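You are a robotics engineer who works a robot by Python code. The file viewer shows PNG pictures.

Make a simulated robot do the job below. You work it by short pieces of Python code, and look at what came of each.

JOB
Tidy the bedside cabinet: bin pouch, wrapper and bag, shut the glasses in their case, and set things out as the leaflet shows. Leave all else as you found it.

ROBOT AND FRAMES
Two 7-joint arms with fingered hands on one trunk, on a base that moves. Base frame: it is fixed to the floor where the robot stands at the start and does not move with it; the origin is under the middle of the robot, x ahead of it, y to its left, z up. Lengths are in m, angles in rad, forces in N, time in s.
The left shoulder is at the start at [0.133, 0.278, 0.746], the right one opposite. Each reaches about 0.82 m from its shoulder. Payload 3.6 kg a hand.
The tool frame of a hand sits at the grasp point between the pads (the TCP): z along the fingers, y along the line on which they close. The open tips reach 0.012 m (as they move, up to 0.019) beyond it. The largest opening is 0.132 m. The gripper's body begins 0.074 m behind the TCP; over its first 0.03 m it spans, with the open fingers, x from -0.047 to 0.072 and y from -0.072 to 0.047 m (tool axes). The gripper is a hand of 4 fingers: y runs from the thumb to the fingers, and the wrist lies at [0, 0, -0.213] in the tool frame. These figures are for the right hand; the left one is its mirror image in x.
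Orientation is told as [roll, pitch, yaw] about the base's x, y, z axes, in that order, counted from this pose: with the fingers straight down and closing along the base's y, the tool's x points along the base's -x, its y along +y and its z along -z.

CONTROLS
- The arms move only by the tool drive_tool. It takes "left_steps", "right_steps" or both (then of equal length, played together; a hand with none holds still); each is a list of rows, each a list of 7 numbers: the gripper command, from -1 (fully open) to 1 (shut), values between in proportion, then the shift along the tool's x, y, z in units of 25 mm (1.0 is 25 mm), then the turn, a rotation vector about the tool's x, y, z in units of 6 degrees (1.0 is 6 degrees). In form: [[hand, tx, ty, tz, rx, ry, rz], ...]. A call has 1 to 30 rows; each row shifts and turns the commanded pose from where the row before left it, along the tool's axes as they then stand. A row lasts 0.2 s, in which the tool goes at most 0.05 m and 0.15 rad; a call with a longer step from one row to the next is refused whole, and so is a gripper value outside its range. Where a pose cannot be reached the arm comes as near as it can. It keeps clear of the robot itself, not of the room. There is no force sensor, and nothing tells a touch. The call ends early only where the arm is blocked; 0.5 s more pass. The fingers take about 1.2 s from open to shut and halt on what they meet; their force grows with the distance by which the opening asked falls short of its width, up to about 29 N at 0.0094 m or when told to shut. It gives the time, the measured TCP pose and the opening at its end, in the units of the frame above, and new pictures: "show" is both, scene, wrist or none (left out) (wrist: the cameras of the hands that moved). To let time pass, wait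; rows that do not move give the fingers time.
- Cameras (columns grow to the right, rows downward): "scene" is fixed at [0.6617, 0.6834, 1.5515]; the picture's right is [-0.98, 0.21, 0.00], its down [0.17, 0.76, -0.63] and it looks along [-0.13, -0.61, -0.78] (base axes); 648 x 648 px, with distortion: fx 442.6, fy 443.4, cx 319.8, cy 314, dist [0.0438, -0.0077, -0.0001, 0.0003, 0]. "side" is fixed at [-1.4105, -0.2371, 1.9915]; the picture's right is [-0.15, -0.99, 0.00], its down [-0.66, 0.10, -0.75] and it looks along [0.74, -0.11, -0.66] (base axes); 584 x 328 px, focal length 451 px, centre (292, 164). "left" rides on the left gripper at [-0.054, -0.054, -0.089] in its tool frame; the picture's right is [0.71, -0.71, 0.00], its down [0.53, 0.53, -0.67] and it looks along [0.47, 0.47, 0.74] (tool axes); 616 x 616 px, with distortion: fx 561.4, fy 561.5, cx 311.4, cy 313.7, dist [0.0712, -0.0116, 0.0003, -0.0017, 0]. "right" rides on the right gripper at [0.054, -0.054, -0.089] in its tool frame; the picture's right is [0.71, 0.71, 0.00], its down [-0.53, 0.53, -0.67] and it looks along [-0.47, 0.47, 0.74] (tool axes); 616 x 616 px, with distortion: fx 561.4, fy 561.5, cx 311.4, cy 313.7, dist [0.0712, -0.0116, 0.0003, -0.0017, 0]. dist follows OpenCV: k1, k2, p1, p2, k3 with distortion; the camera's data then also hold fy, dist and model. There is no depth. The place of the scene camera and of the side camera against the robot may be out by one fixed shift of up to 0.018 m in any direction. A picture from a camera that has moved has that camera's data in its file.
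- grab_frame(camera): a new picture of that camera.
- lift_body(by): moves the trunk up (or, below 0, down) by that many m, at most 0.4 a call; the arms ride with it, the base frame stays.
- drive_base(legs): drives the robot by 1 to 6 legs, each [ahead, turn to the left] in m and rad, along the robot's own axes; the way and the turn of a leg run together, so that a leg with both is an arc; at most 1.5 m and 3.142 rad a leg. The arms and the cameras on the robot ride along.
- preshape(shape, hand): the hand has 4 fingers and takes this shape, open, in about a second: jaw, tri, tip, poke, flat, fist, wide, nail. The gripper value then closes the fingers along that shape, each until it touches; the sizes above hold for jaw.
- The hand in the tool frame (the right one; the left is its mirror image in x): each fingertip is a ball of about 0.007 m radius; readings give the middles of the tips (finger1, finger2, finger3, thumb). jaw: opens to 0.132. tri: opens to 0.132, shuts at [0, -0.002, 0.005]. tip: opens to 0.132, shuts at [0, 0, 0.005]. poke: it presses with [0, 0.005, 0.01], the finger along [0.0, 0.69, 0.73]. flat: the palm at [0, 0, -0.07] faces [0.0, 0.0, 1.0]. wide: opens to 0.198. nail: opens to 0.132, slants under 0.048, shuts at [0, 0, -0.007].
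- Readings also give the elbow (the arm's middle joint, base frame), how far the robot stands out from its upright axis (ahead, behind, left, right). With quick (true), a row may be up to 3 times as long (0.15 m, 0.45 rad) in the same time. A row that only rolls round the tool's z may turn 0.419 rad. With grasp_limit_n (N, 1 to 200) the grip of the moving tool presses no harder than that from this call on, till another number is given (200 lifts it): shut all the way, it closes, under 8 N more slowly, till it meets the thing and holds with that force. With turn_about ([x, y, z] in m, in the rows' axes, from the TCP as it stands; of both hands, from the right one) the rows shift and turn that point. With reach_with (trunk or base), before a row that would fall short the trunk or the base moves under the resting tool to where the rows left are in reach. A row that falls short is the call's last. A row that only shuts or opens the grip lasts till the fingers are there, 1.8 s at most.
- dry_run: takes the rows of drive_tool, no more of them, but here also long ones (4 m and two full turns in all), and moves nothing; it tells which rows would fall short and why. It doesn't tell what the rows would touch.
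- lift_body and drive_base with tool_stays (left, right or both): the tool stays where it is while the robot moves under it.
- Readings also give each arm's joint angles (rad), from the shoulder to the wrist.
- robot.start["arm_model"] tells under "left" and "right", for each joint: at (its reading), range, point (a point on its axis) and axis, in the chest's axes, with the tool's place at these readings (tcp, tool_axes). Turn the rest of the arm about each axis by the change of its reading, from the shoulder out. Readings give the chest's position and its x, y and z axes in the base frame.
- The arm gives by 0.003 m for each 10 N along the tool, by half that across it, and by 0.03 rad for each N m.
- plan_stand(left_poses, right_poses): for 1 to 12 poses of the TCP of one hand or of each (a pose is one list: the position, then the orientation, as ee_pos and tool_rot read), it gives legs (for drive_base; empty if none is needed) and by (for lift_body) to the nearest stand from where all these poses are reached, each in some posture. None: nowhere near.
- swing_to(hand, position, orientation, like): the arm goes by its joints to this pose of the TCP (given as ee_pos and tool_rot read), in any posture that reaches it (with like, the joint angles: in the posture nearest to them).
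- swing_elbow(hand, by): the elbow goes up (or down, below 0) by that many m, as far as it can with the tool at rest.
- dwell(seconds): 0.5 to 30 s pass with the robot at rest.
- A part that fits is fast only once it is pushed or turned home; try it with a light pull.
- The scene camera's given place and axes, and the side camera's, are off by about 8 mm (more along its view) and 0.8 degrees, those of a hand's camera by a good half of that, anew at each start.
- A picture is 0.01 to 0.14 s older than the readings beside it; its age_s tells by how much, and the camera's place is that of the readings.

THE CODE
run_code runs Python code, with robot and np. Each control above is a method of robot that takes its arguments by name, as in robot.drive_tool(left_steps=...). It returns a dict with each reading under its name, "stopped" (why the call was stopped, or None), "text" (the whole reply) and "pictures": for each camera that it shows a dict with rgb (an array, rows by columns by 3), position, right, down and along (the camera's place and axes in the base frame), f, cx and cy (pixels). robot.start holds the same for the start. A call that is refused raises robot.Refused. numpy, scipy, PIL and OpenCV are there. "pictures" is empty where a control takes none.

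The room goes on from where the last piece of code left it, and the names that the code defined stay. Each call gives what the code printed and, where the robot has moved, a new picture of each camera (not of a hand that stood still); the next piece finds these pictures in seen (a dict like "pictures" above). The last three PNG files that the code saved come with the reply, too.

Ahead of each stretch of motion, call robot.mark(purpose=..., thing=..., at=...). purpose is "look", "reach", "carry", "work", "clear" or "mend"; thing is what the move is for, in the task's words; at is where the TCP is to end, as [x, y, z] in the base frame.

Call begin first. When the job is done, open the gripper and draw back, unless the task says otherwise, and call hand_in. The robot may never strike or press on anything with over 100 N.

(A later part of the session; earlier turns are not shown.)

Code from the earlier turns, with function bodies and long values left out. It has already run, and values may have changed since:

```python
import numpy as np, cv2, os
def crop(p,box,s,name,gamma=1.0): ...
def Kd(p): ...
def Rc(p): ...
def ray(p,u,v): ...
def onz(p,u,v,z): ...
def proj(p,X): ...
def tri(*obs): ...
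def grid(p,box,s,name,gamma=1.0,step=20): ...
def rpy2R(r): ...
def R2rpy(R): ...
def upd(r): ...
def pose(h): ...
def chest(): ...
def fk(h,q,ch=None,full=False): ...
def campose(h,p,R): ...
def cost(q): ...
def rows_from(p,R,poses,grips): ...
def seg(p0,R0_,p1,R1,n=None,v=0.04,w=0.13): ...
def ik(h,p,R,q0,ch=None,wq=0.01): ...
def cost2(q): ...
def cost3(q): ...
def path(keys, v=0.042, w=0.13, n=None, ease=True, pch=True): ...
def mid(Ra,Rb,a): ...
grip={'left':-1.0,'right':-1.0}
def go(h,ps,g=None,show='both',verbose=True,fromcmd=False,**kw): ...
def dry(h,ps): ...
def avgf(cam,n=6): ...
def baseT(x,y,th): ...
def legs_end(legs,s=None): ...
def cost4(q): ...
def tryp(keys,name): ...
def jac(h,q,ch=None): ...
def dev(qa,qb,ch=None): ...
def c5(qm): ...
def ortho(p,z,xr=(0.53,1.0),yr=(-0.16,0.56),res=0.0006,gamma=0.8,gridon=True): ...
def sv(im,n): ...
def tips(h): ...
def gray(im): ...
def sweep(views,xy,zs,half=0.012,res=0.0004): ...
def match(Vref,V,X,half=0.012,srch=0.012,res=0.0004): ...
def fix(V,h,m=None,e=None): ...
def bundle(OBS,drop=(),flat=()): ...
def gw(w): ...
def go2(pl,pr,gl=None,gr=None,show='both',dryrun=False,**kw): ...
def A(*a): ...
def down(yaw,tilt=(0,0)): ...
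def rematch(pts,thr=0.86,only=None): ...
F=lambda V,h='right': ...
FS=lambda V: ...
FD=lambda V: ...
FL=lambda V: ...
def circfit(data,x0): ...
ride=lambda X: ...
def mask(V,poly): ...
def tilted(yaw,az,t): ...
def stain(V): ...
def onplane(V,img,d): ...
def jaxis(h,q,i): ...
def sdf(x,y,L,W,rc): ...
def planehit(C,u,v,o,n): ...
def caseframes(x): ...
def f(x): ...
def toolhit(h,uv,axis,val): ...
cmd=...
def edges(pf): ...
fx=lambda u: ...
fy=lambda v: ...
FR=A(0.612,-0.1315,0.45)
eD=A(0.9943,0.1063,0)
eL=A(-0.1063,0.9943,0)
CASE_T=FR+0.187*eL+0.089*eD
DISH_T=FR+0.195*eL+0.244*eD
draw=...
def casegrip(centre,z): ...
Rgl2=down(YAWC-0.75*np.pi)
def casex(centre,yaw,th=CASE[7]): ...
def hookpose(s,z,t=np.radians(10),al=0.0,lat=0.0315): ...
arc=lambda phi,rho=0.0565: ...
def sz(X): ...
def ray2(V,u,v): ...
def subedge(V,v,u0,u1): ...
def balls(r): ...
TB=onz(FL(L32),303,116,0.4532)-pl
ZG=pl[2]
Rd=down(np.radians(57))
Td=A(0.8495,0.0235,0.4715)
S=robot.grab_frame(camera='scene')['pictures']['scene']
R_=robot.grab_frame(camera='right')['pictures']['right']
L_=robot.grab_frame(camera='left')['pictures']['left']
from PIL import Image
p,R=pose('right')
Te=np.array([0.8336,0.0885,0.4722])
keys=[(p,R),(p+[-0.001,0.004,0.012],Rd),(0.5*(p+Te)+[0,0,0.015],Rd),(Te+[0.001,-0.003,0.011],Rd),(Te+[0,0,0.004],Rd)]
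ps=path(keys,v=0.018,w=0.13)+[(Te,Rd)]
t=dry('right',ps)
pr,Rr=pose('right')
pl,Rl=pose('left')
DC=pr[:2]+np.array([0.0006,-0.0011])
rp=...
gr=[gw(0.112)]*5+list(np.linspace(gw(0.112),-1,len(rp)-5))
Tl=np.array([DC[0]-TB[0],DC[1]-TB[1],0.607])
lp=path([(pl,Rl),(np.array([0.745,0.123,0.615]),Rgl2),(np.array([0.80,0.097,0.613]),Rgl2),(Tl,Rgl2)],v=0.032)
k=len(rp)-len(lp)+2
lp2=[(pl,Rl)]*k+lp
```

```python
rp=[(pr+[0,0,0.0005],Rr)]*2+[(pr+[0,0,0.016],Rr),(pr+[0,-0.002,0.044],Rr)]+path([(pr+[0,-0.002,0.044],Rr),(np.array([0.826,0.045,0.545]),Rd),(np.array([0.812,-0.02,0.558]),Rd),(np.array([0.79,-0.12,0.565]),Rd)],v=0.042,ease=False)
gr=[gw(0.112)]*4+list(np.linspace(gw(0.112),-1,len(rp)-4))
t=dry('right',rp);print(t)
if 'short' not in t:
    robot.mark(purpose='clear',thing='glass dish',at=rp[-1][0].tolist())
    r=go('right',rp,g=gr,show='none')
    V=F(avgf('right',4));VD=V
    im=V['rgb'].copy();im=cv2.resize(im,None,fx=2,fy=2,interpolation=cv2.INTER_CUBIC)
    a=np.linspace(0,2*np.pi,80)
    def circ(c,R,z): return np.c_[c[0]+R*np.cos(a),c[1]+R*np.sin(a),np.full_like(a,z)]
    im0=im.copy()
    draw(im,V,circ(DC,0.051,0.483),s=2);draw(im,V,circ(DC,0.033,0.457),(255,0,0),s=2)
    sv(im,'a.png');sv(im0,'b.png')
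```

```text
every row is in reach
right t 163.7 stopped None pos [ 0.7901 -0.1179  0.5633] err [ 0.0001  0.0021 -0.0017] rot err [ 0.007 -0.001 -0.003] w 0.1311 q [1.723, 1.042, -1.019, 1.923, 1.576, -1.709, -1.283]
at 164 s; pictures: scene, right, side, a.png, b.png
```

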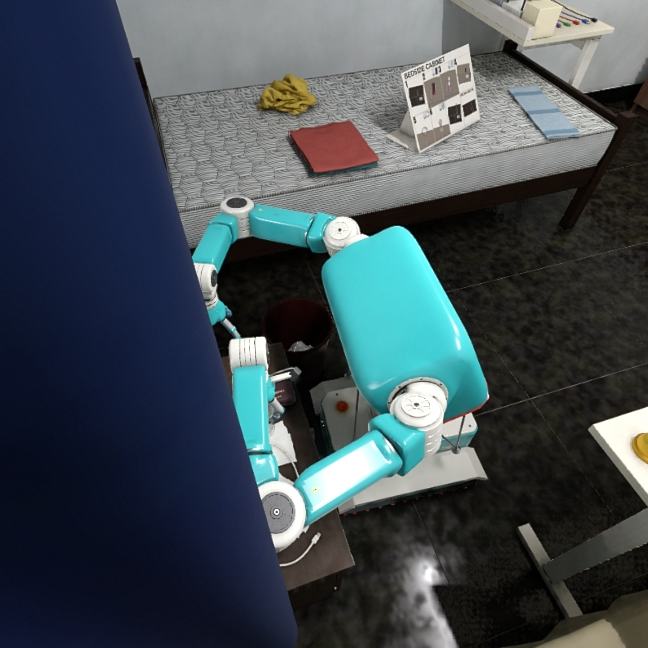

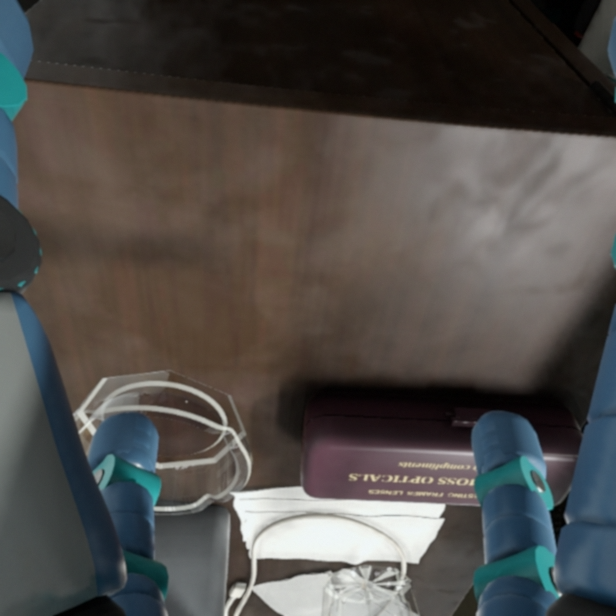

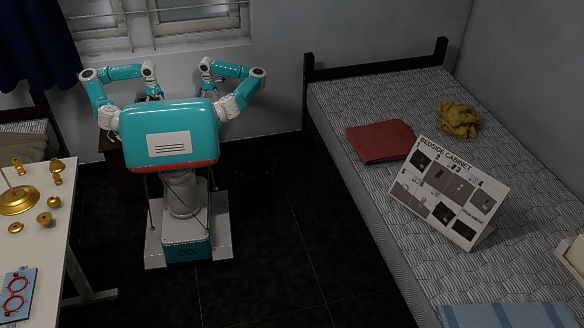

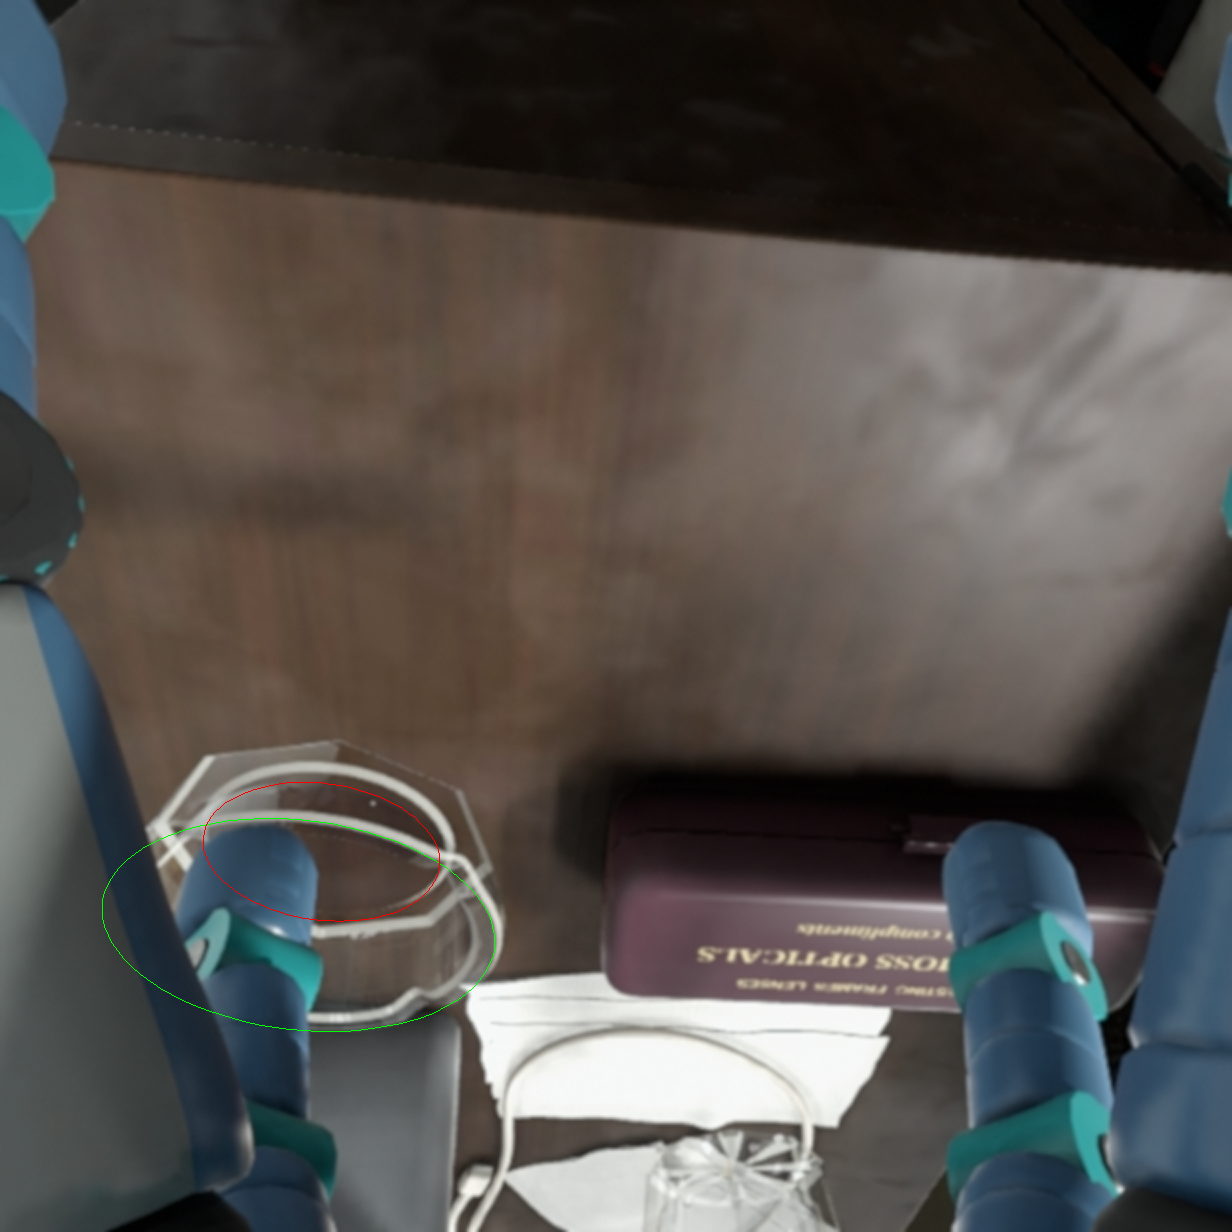

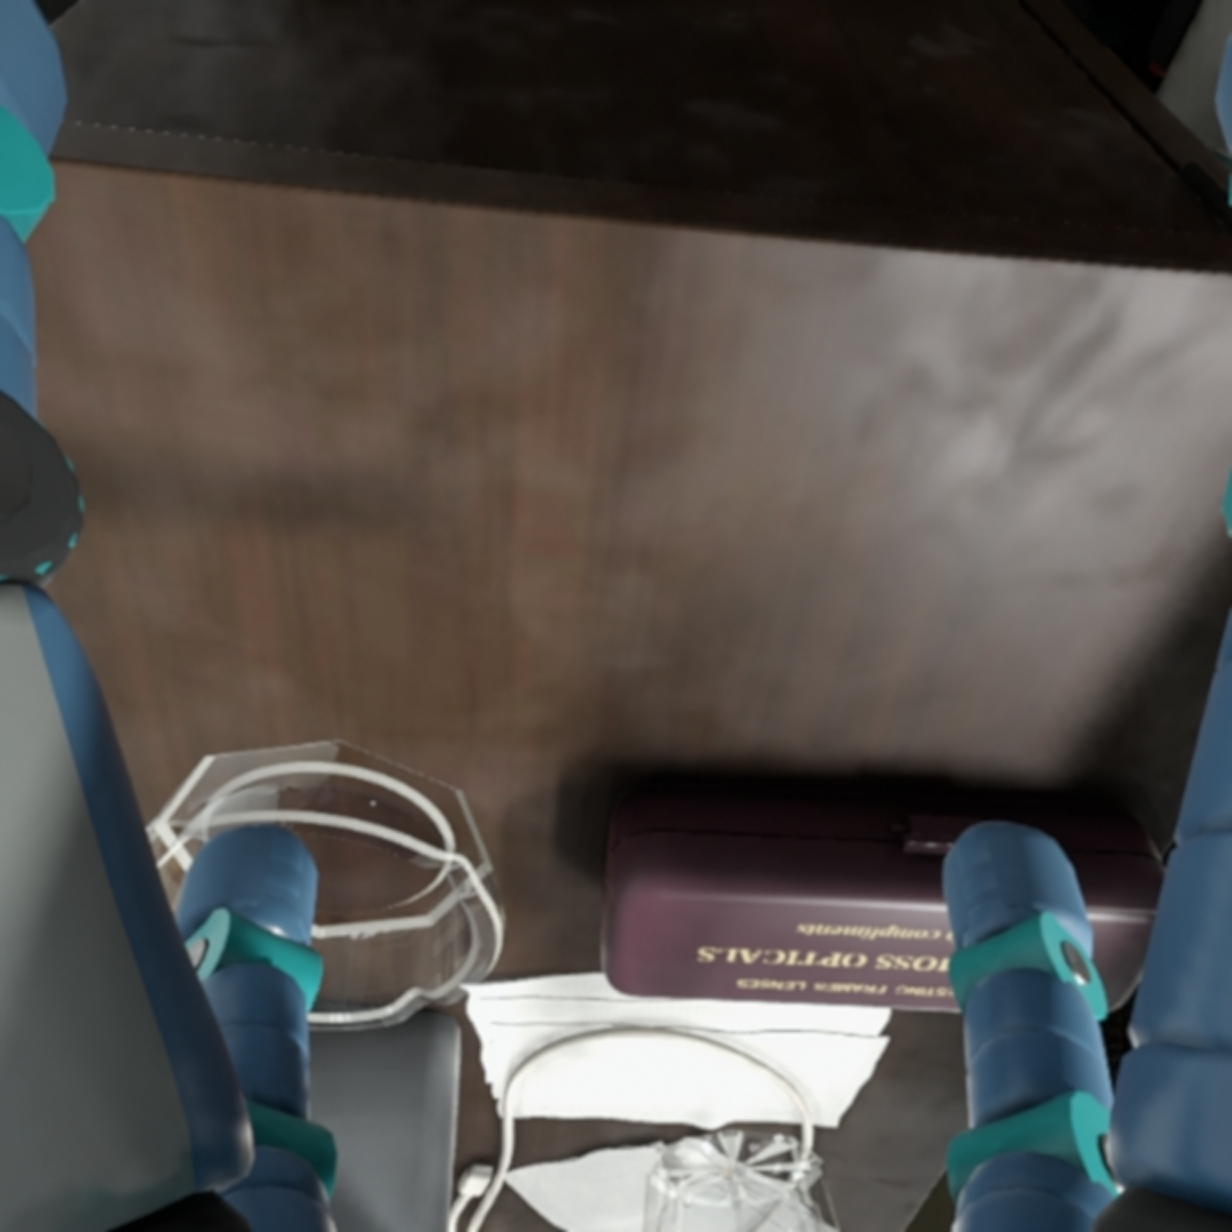

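```python
DC=np.array([0.835,0.086])
pl,Rl=pose('left')
Tl=np.array([DC[0]-TB[0],DC[1]-TB[1],0.598])
lp=path([(pl,Rl),(np.array([0.745,0.123,0.616]),Rgl2),(np.array([0.80,0.097,0.615]),Rgl2),(Tl+[-0.002,0.0005,0.010],Rgl2),(Tl,Rgl2)],v=0.03)
for q in lp: print(q[0].round(4))
t=dry('left',lp);print(t)
if 'short' not in t:
    robot.mark(purpose='carry',thing='tumbler',at=[float(Tl[0]),float(Tl[1]),0.570])
    r=go('left',lp,show='none')
    print(r['left_elbow'] if 'left_elbow' in r else [k for k in r])
    V=FL(avgf('left',4));VL1=V
    im=cv2.resize(V['rgb'],None,fx=2,fy=2,interpolation=cv2.INTER_CUBIC);im0=im.copy()
    p,_=pose('left')
    draw(im,V,circ(DC,0.051,0.483),s=2);draw(im,V,circ(DC,0.033,0.457),(255,0,0),s=2);draw(im,V,circ(p[:2]+TB[:2],0.028,p[2]-0.1127),(255,255,0),s=2)
    sv(im,'a.png');sv(im0,'b.png')
    V=F(avgf('right',4));sv(cv2.resize(V['rgb'][316:,:300],None,fx=4,fy=4,interpolation=cv2.INTER_CUBIC),'c.png')
```

```text
[0.707  0.1523 0.6146]
[0.7284 0.1342 0.6157]
[0.7519 0.1189 0.616 ]
[0.7768 0.1061 0.6157]
[0.803  0.0961 0.6149]
[0.8294 0.0894 0.6095]
[0.8332 0.0884 0.598 ]
every row is in reach
left t 165.6 stopped None pos [0.8335 0.0896 0.5985] err [0.0003 0.0012 0.0005] rot err [ 0.006 -0.004  0.002] w 0.0689 q [2.033, 0.586, -1.192, 1.417, -1.531, 1.7, -2.56]
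[0.7153, 0.351, 0.7778]
at 166 s; pictures: scene, left, side, a.png, b.png, c.png
```

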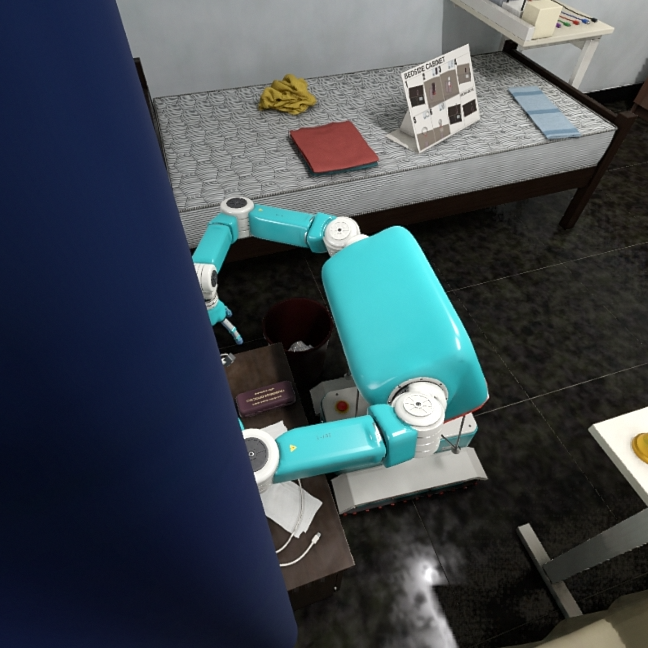

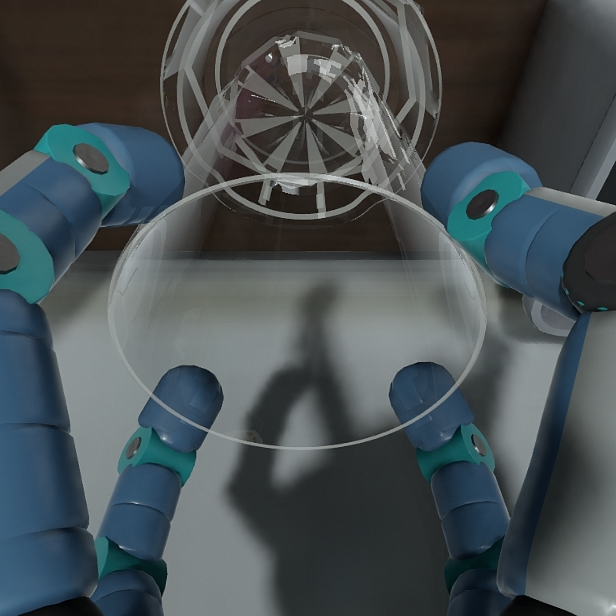

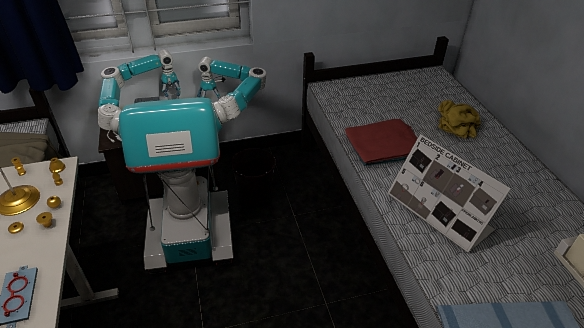

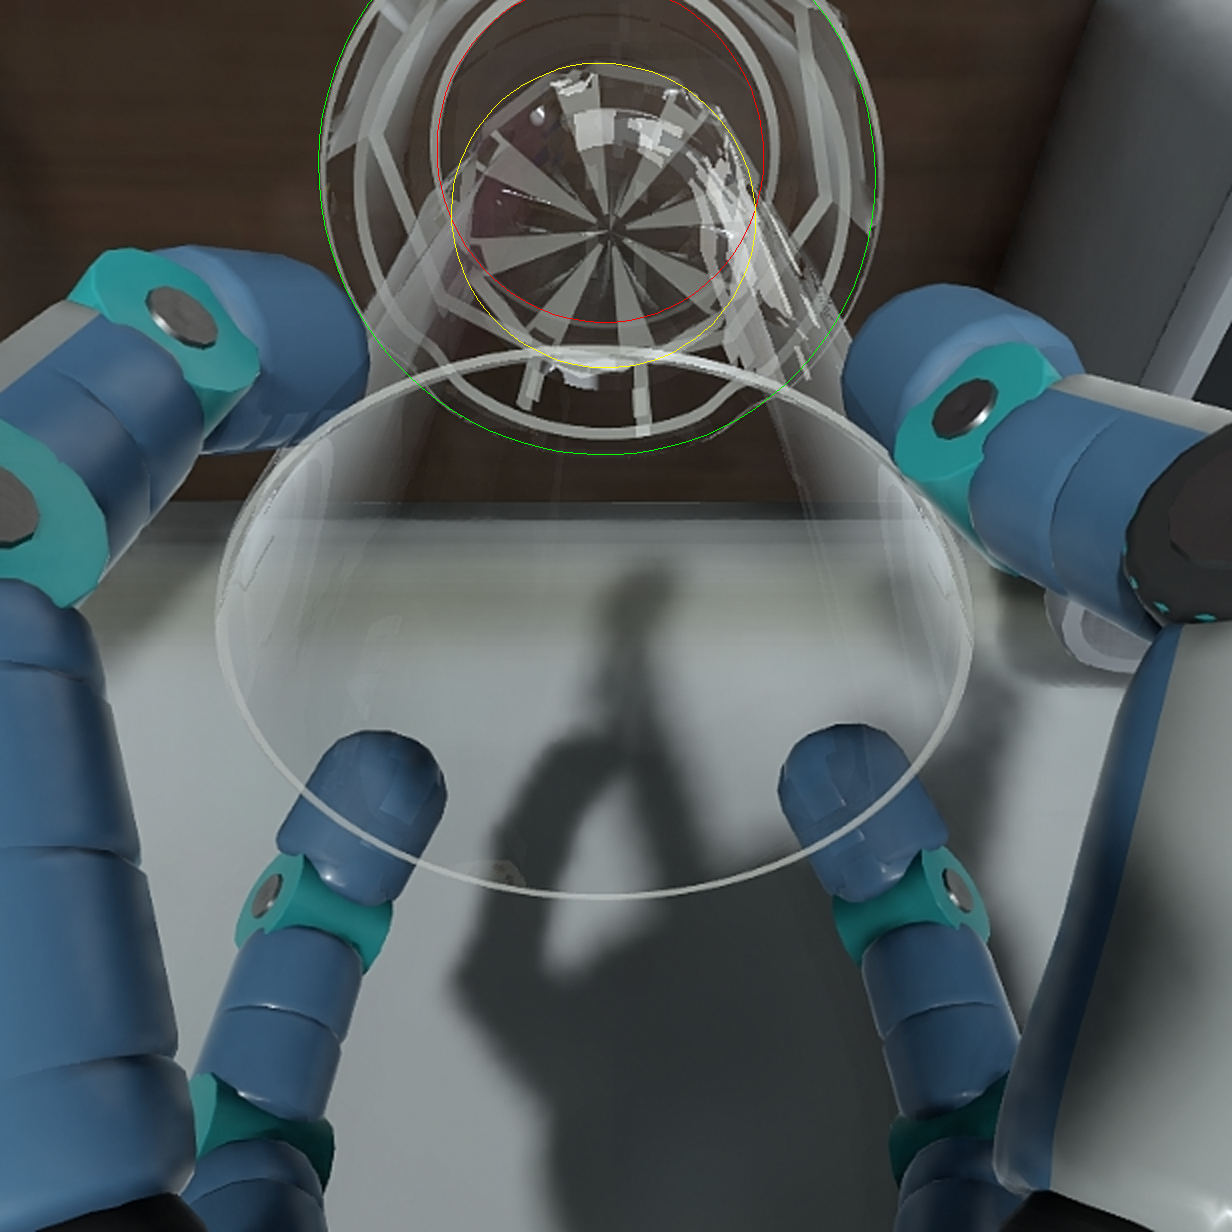

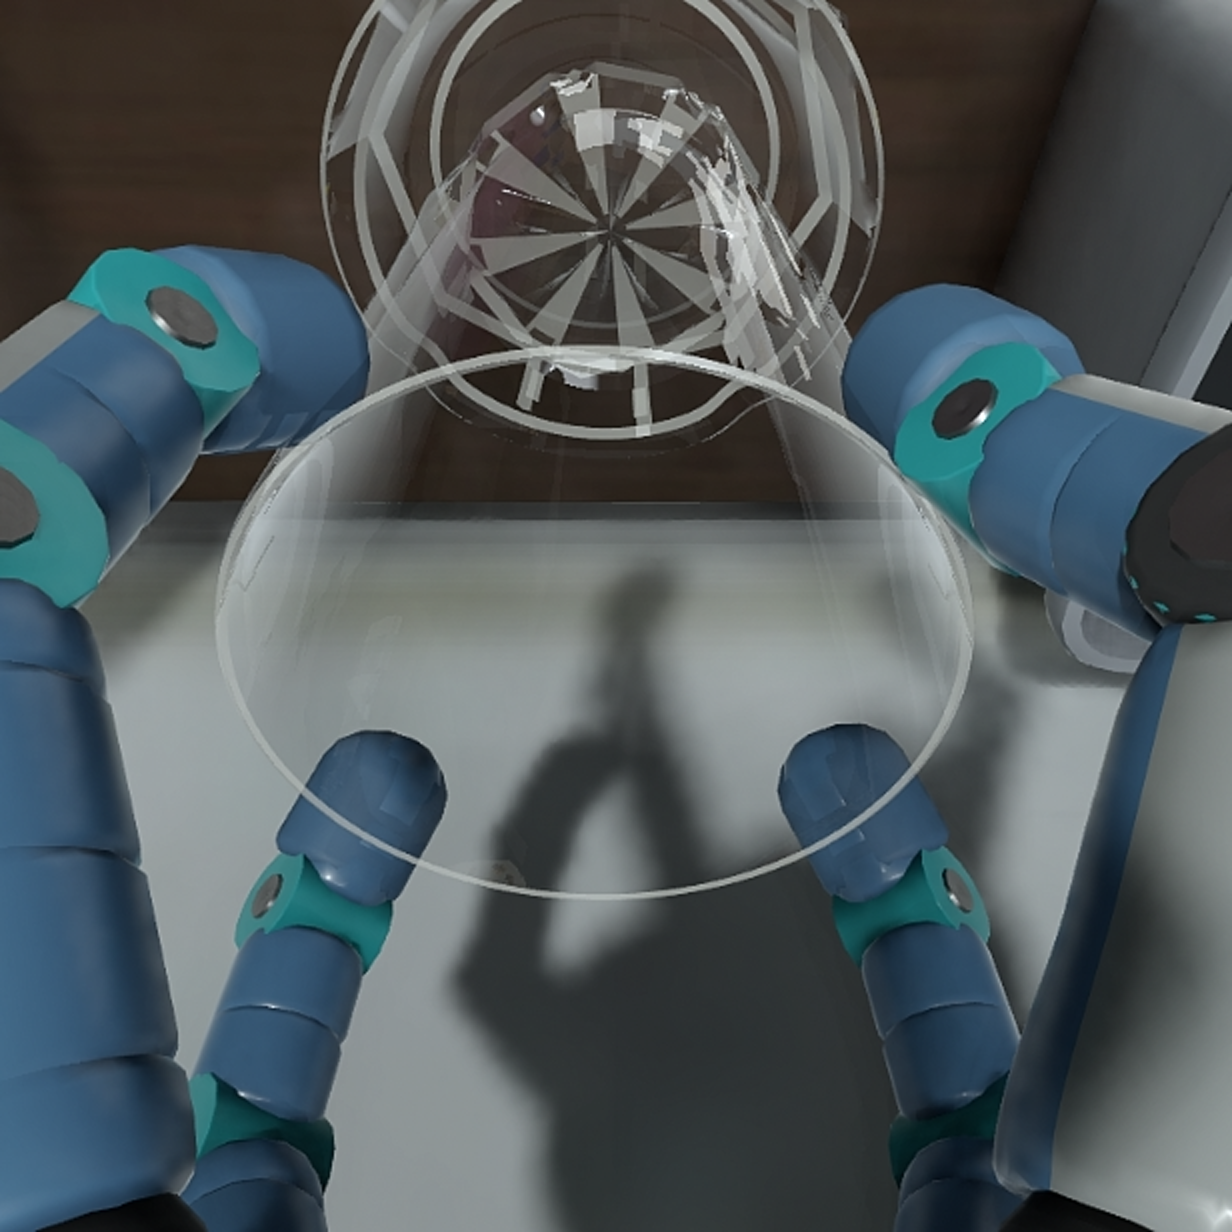

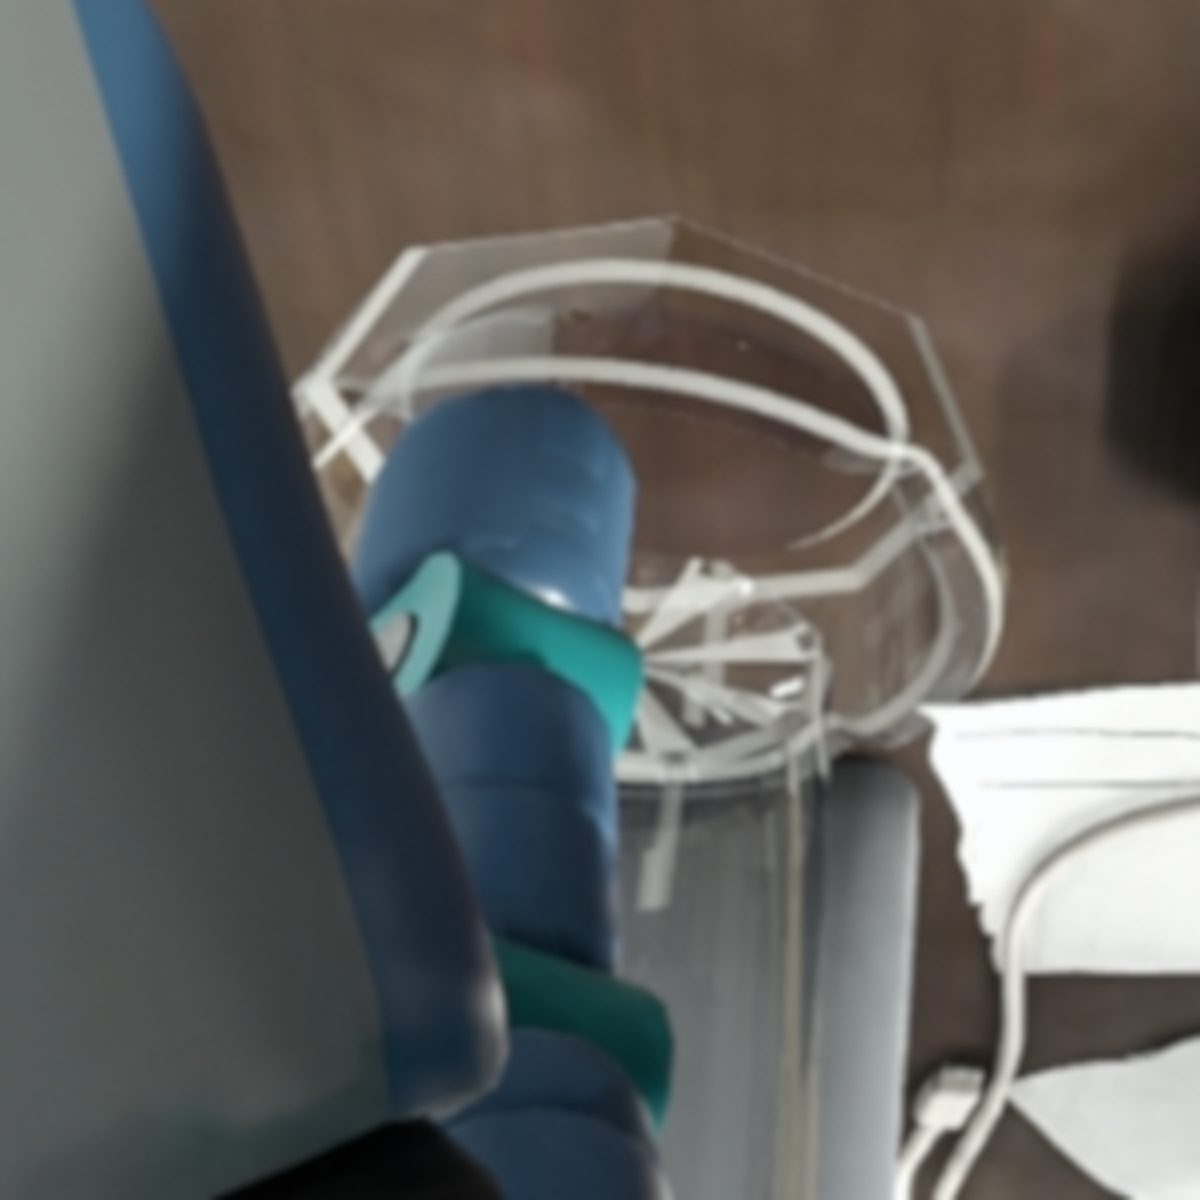

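```python
pl,Rl=pose('left')
xy=np.array([0.8333,0.0893])
lp=[(np.r_[xy,z],Rgl2) for z in (0.589,0.580,0.574,0.571,0.569)]
robot.mark(purpose='carry',thing='tumbler',at=[0.8333,0.0893,0.569])
r=go('left',lp,show='none')
V=FL(avgf('left',4));VL2=V
p,_=pose('left')
im=cv2.resize(V['rgb'],None,fx=2,fy=2,interpolation=cv2.INTER_CUBIC);im0=im.copy()
draw(im,V,circ(DC+[0,0.001],0.051,0.483),s=2);draw(im,V,circ(DC+[0,0.001],0.033,0.457),(255,0,0),s=2);draw(im,V,circ(p[:2]+TB[:2],0.028,p[2]-0.1127),(255,255,0),s=2)
sv(im,'a.png')
g1=VL1['f32'].mean(2);g2=VL2['f32'].mean(2)
sv(cv2.resize(np.dstack([g1,g2,g2]).clip(0,255).astype(np.uint8),None,fx=2,fy=2,interpolation=cv2.INTER_CUBIC),'b.png')
V=F(avgf('right',4));VR2=V;sv(cv2.resize(V['rgb'][316:,:300],None,fx=4,fy=4,interpolation=cv2.INTER_CUBIC),'c.png')
```

```text
left t 167.1 stopped None pos [0.8332 0.0904 0.5689] err [-0.0001  0.0011 -0.0001] rot err [-0.004 -0.    -0.007] w 0.0689 q [1.983, 0.583, -1.213, 1.431, -1.567, 1.651, -2.567]
at 167 s; pictures: scene, left, side, a.png, b.png, c.png
```

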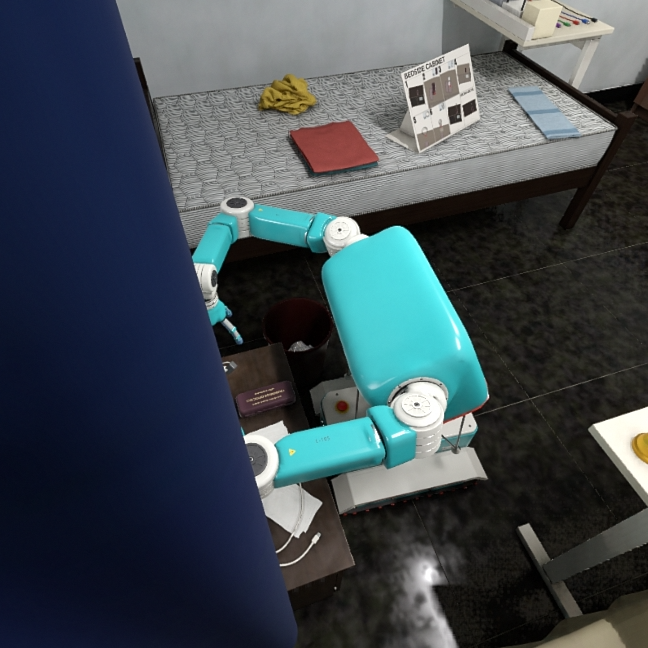

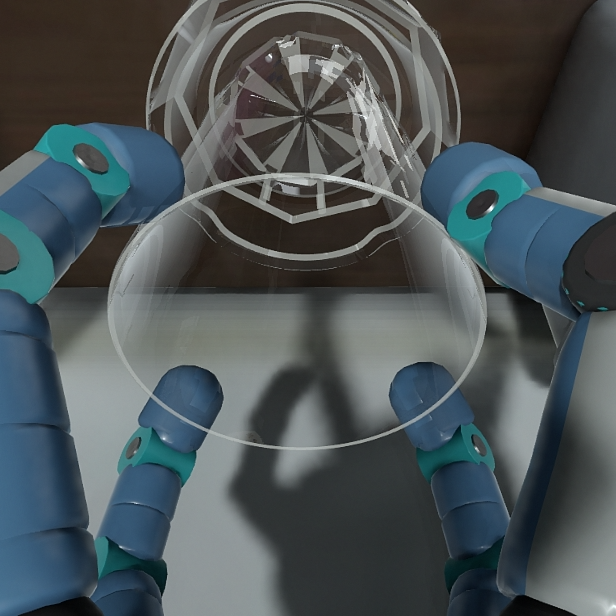

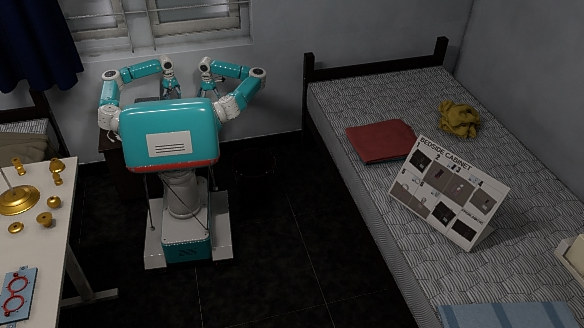

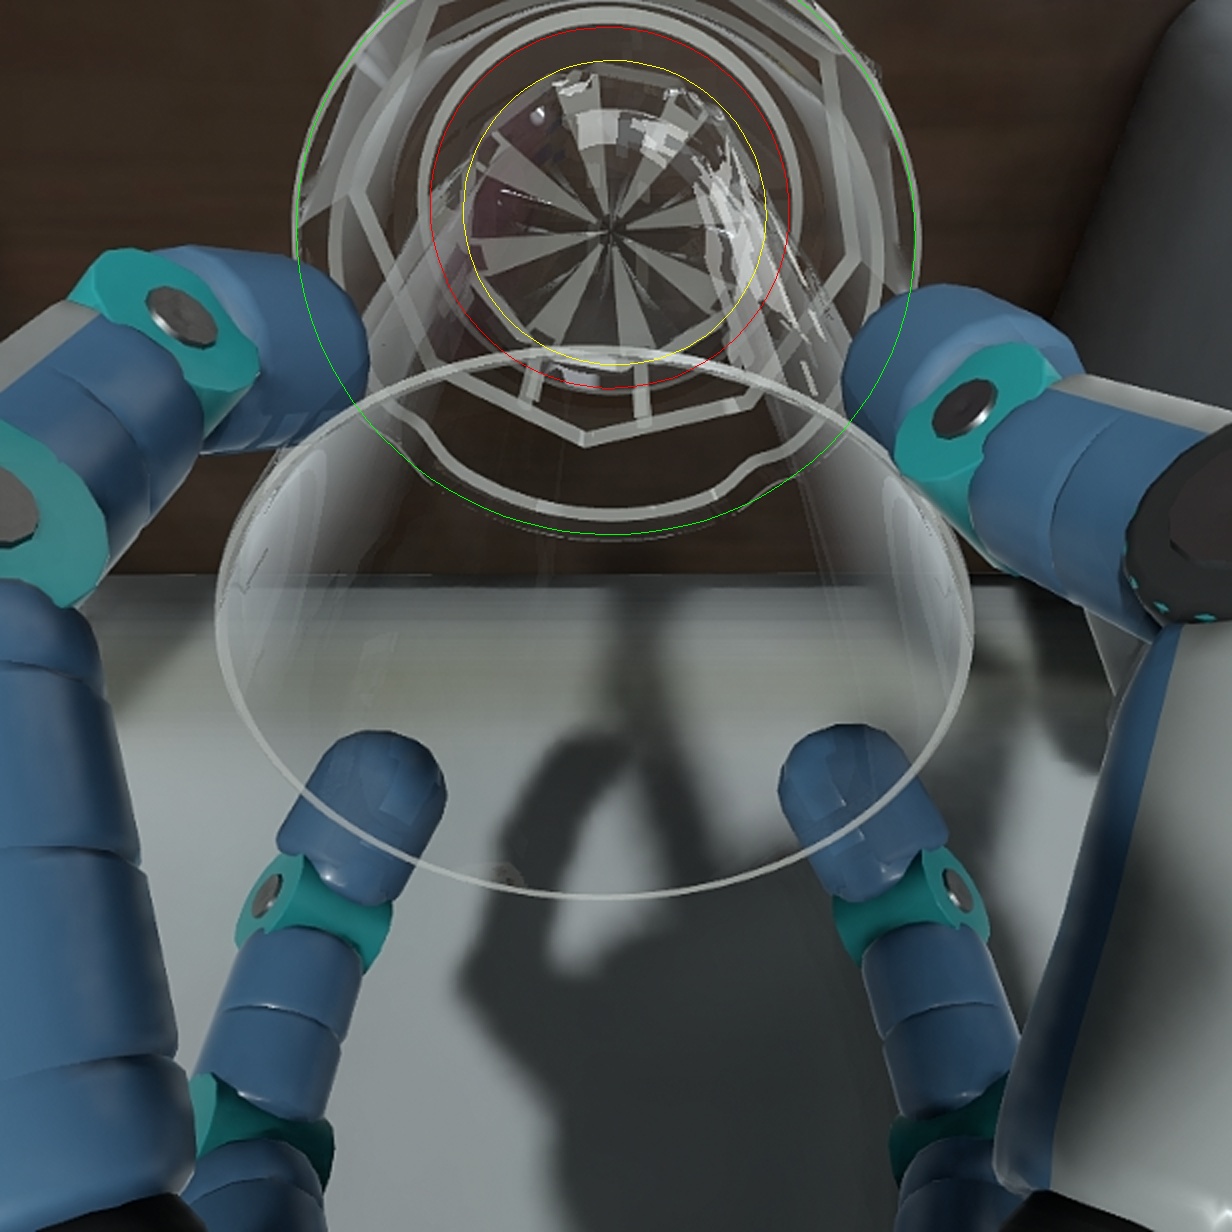

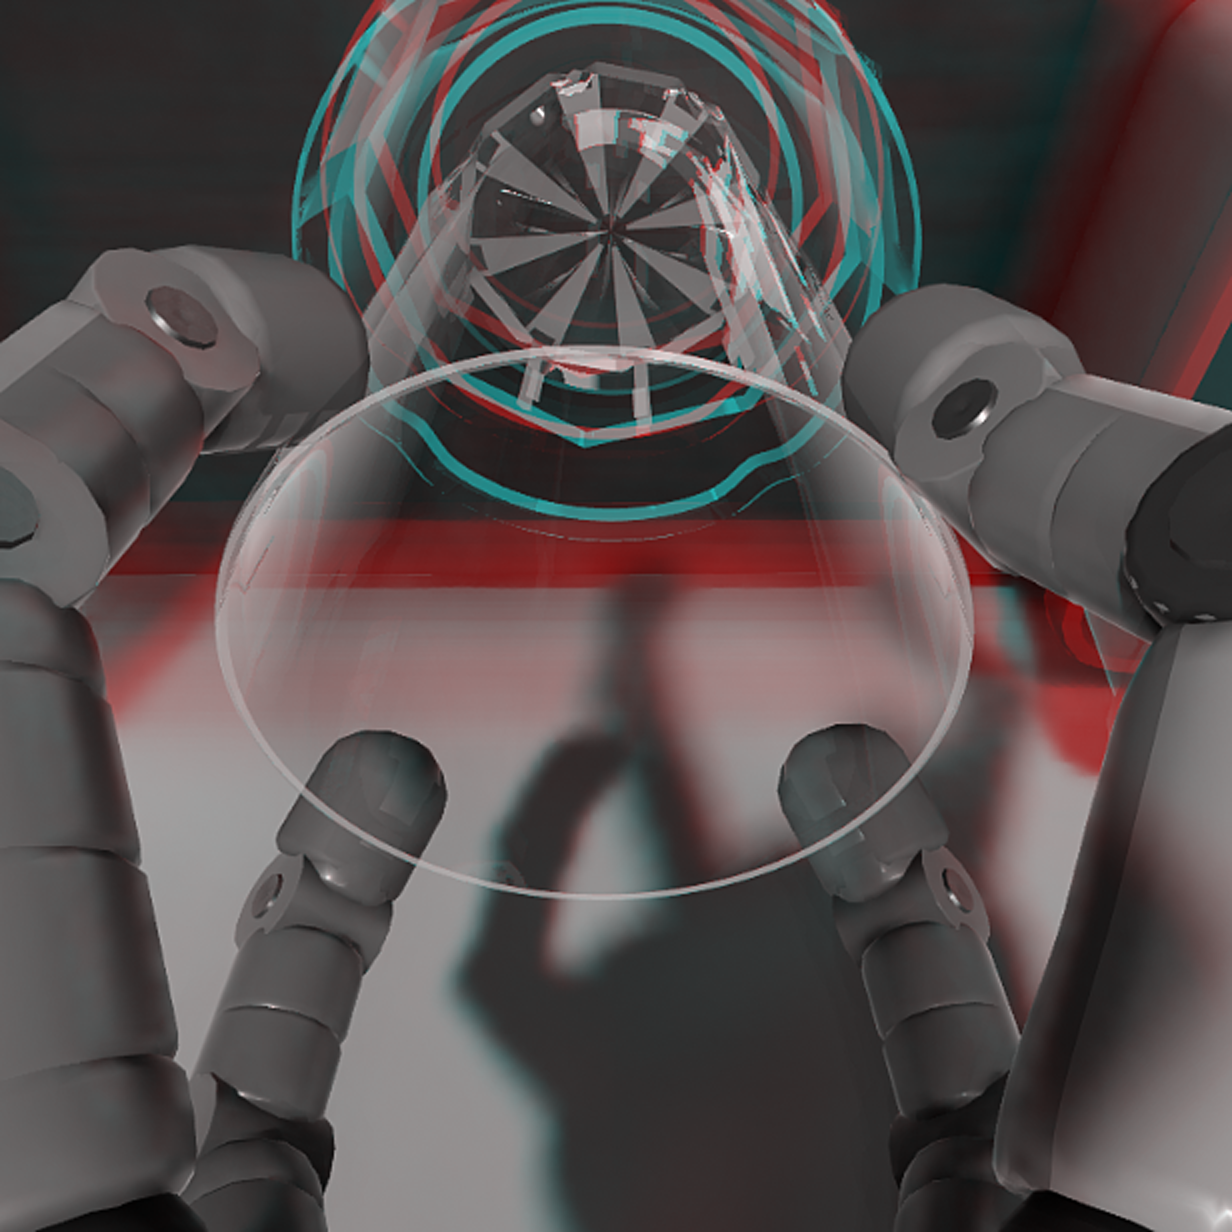

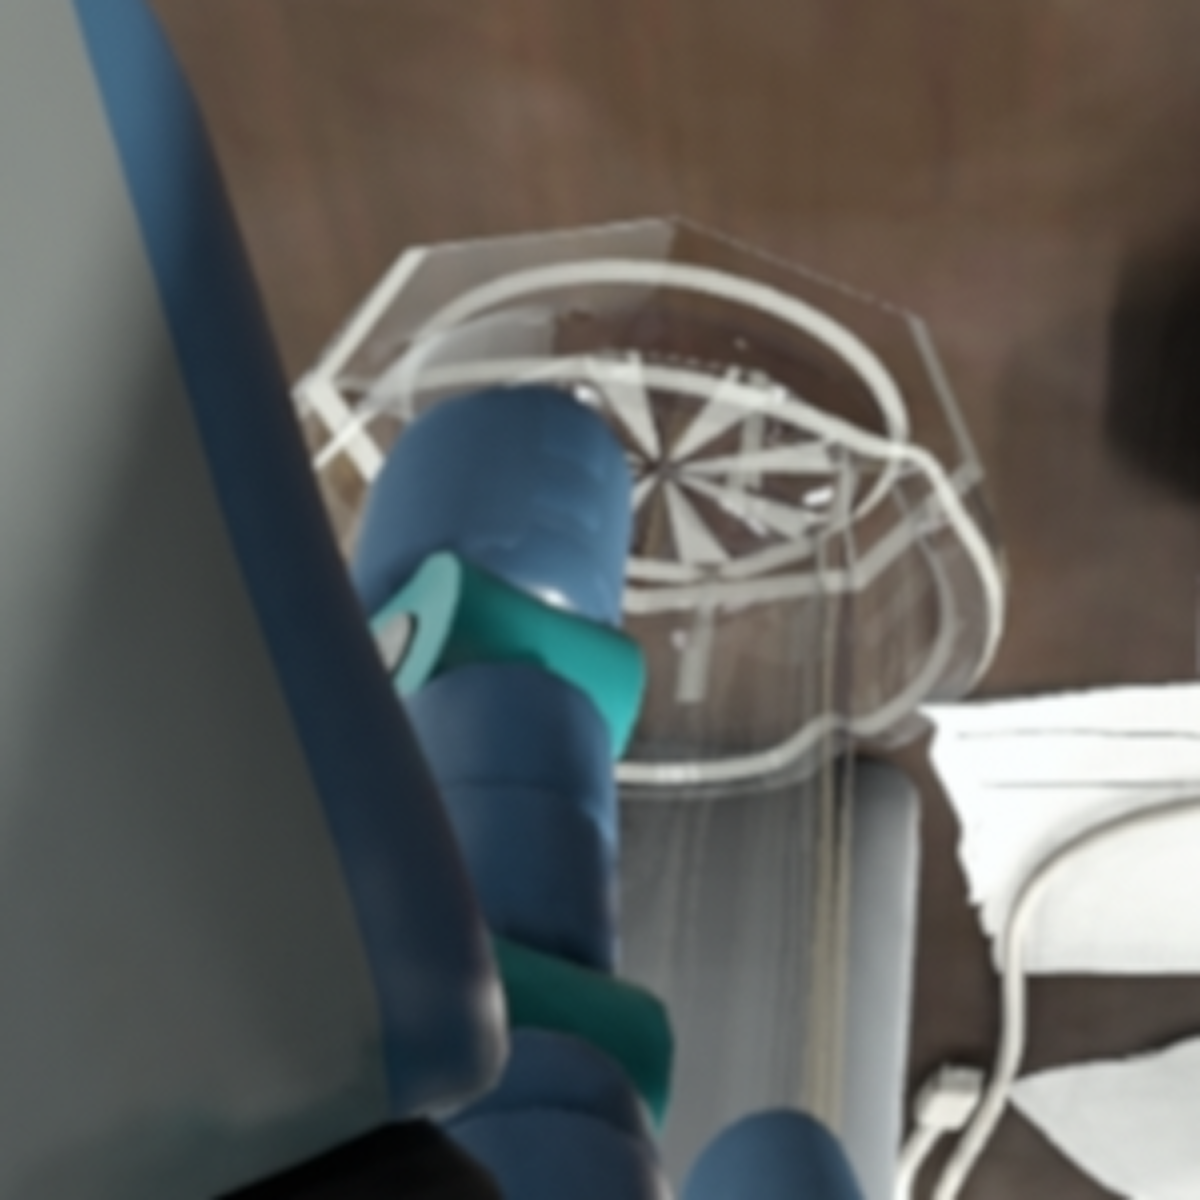

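```python
ptsL=[((u+.5)/2-.5,(v+.5)/2-.5) for u,v in [(608,17),(424,200),(795,205),(480,68),(740,70),(608,392)]]
ptsR=[((u+.5)/4-.5,(v+.5)/4-.5+316) for u,v in [(615,270),(900,430),(800,545),(420,345),(760,292),(500,287),(860,512)]]
print(circfit([(VL2,ptsL),(VR2,ptsR)],[0.835,0.087,0.455,0.035]))
ptsR=[((u+.5)/4-.5,(v+.5)/4-.5+316) for u,v in [(660,470)]]
try: print(tri([(VL2,(610+.5)/2-.5,(232+.5)/2-.5),(VR2,*ptsR[0])]))
except Exception as e: print(e)
```

```text
(array([0.8358, 0.0871, 0.4528, 0.0349]), np.float64(0.0009316311459448418))
not enough values to unpack (expected 3, got 2)
at 167 s; pictures: none, as the robot has not moved
```

```python
print(tri((VL2,(610+.5)/2-.5,(232+.5)/2-.5),(VR2,*ptsR[0])))
# outer bottom corners of the tumbler
print(pose('left')[0][2]-0.1127)
```

```text
(array([0.8338, 0.0871, 0.4603]), [0.0005585342701408189, 0.0005585342701408644])
0.45619999999999994
at 167 s; pictures: none, as the robot has not moved
```

```python
pc,Rc_=cmd['left']
lp=[(pc+[0,0,-0.0022],Rc_),(pc+[0,0,-0.004],Rc_)]
robot.mark(purpose='carry',thing='tumbler',at=(pc+[0,0,-0.004]).tolist())
r=go('left',lp,show='none',fromcmd=True)
VL3=FL(avgf('left',4));VR3=F(avgf('right',4))
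def anag(A_,B_,sl,s):
    g1=A_['f32'].mean(2)[sl];g2=B_['f32'].mean(2)[sl]
    return cv2.resize(np.dstack([g1,g2,g2]).clip(0,255).astype(np.uint8),None,fx=s,fy=s,interpolation=cv2.INTER_CUBIC)
sv(anag(VL2,VL3,np.s_[0:470,80:530],2.6),'a.png');sv(anag(VR2,VR3,np.s_[350:550,60:270],6),'b.png')
```

```text
left t 168.0 stopped None pos [0.8328 0.0888 0.5688] err [-0.0005 -0.0005  0.0038] rot err [-0.003 -0.002 -0.007] w 0.0686 q [1.983, 0.579, -1.213, 1.426, -1.569, 1.651, -2.571]
at 168 s; pictures: scene, side, a.png, b.png
```

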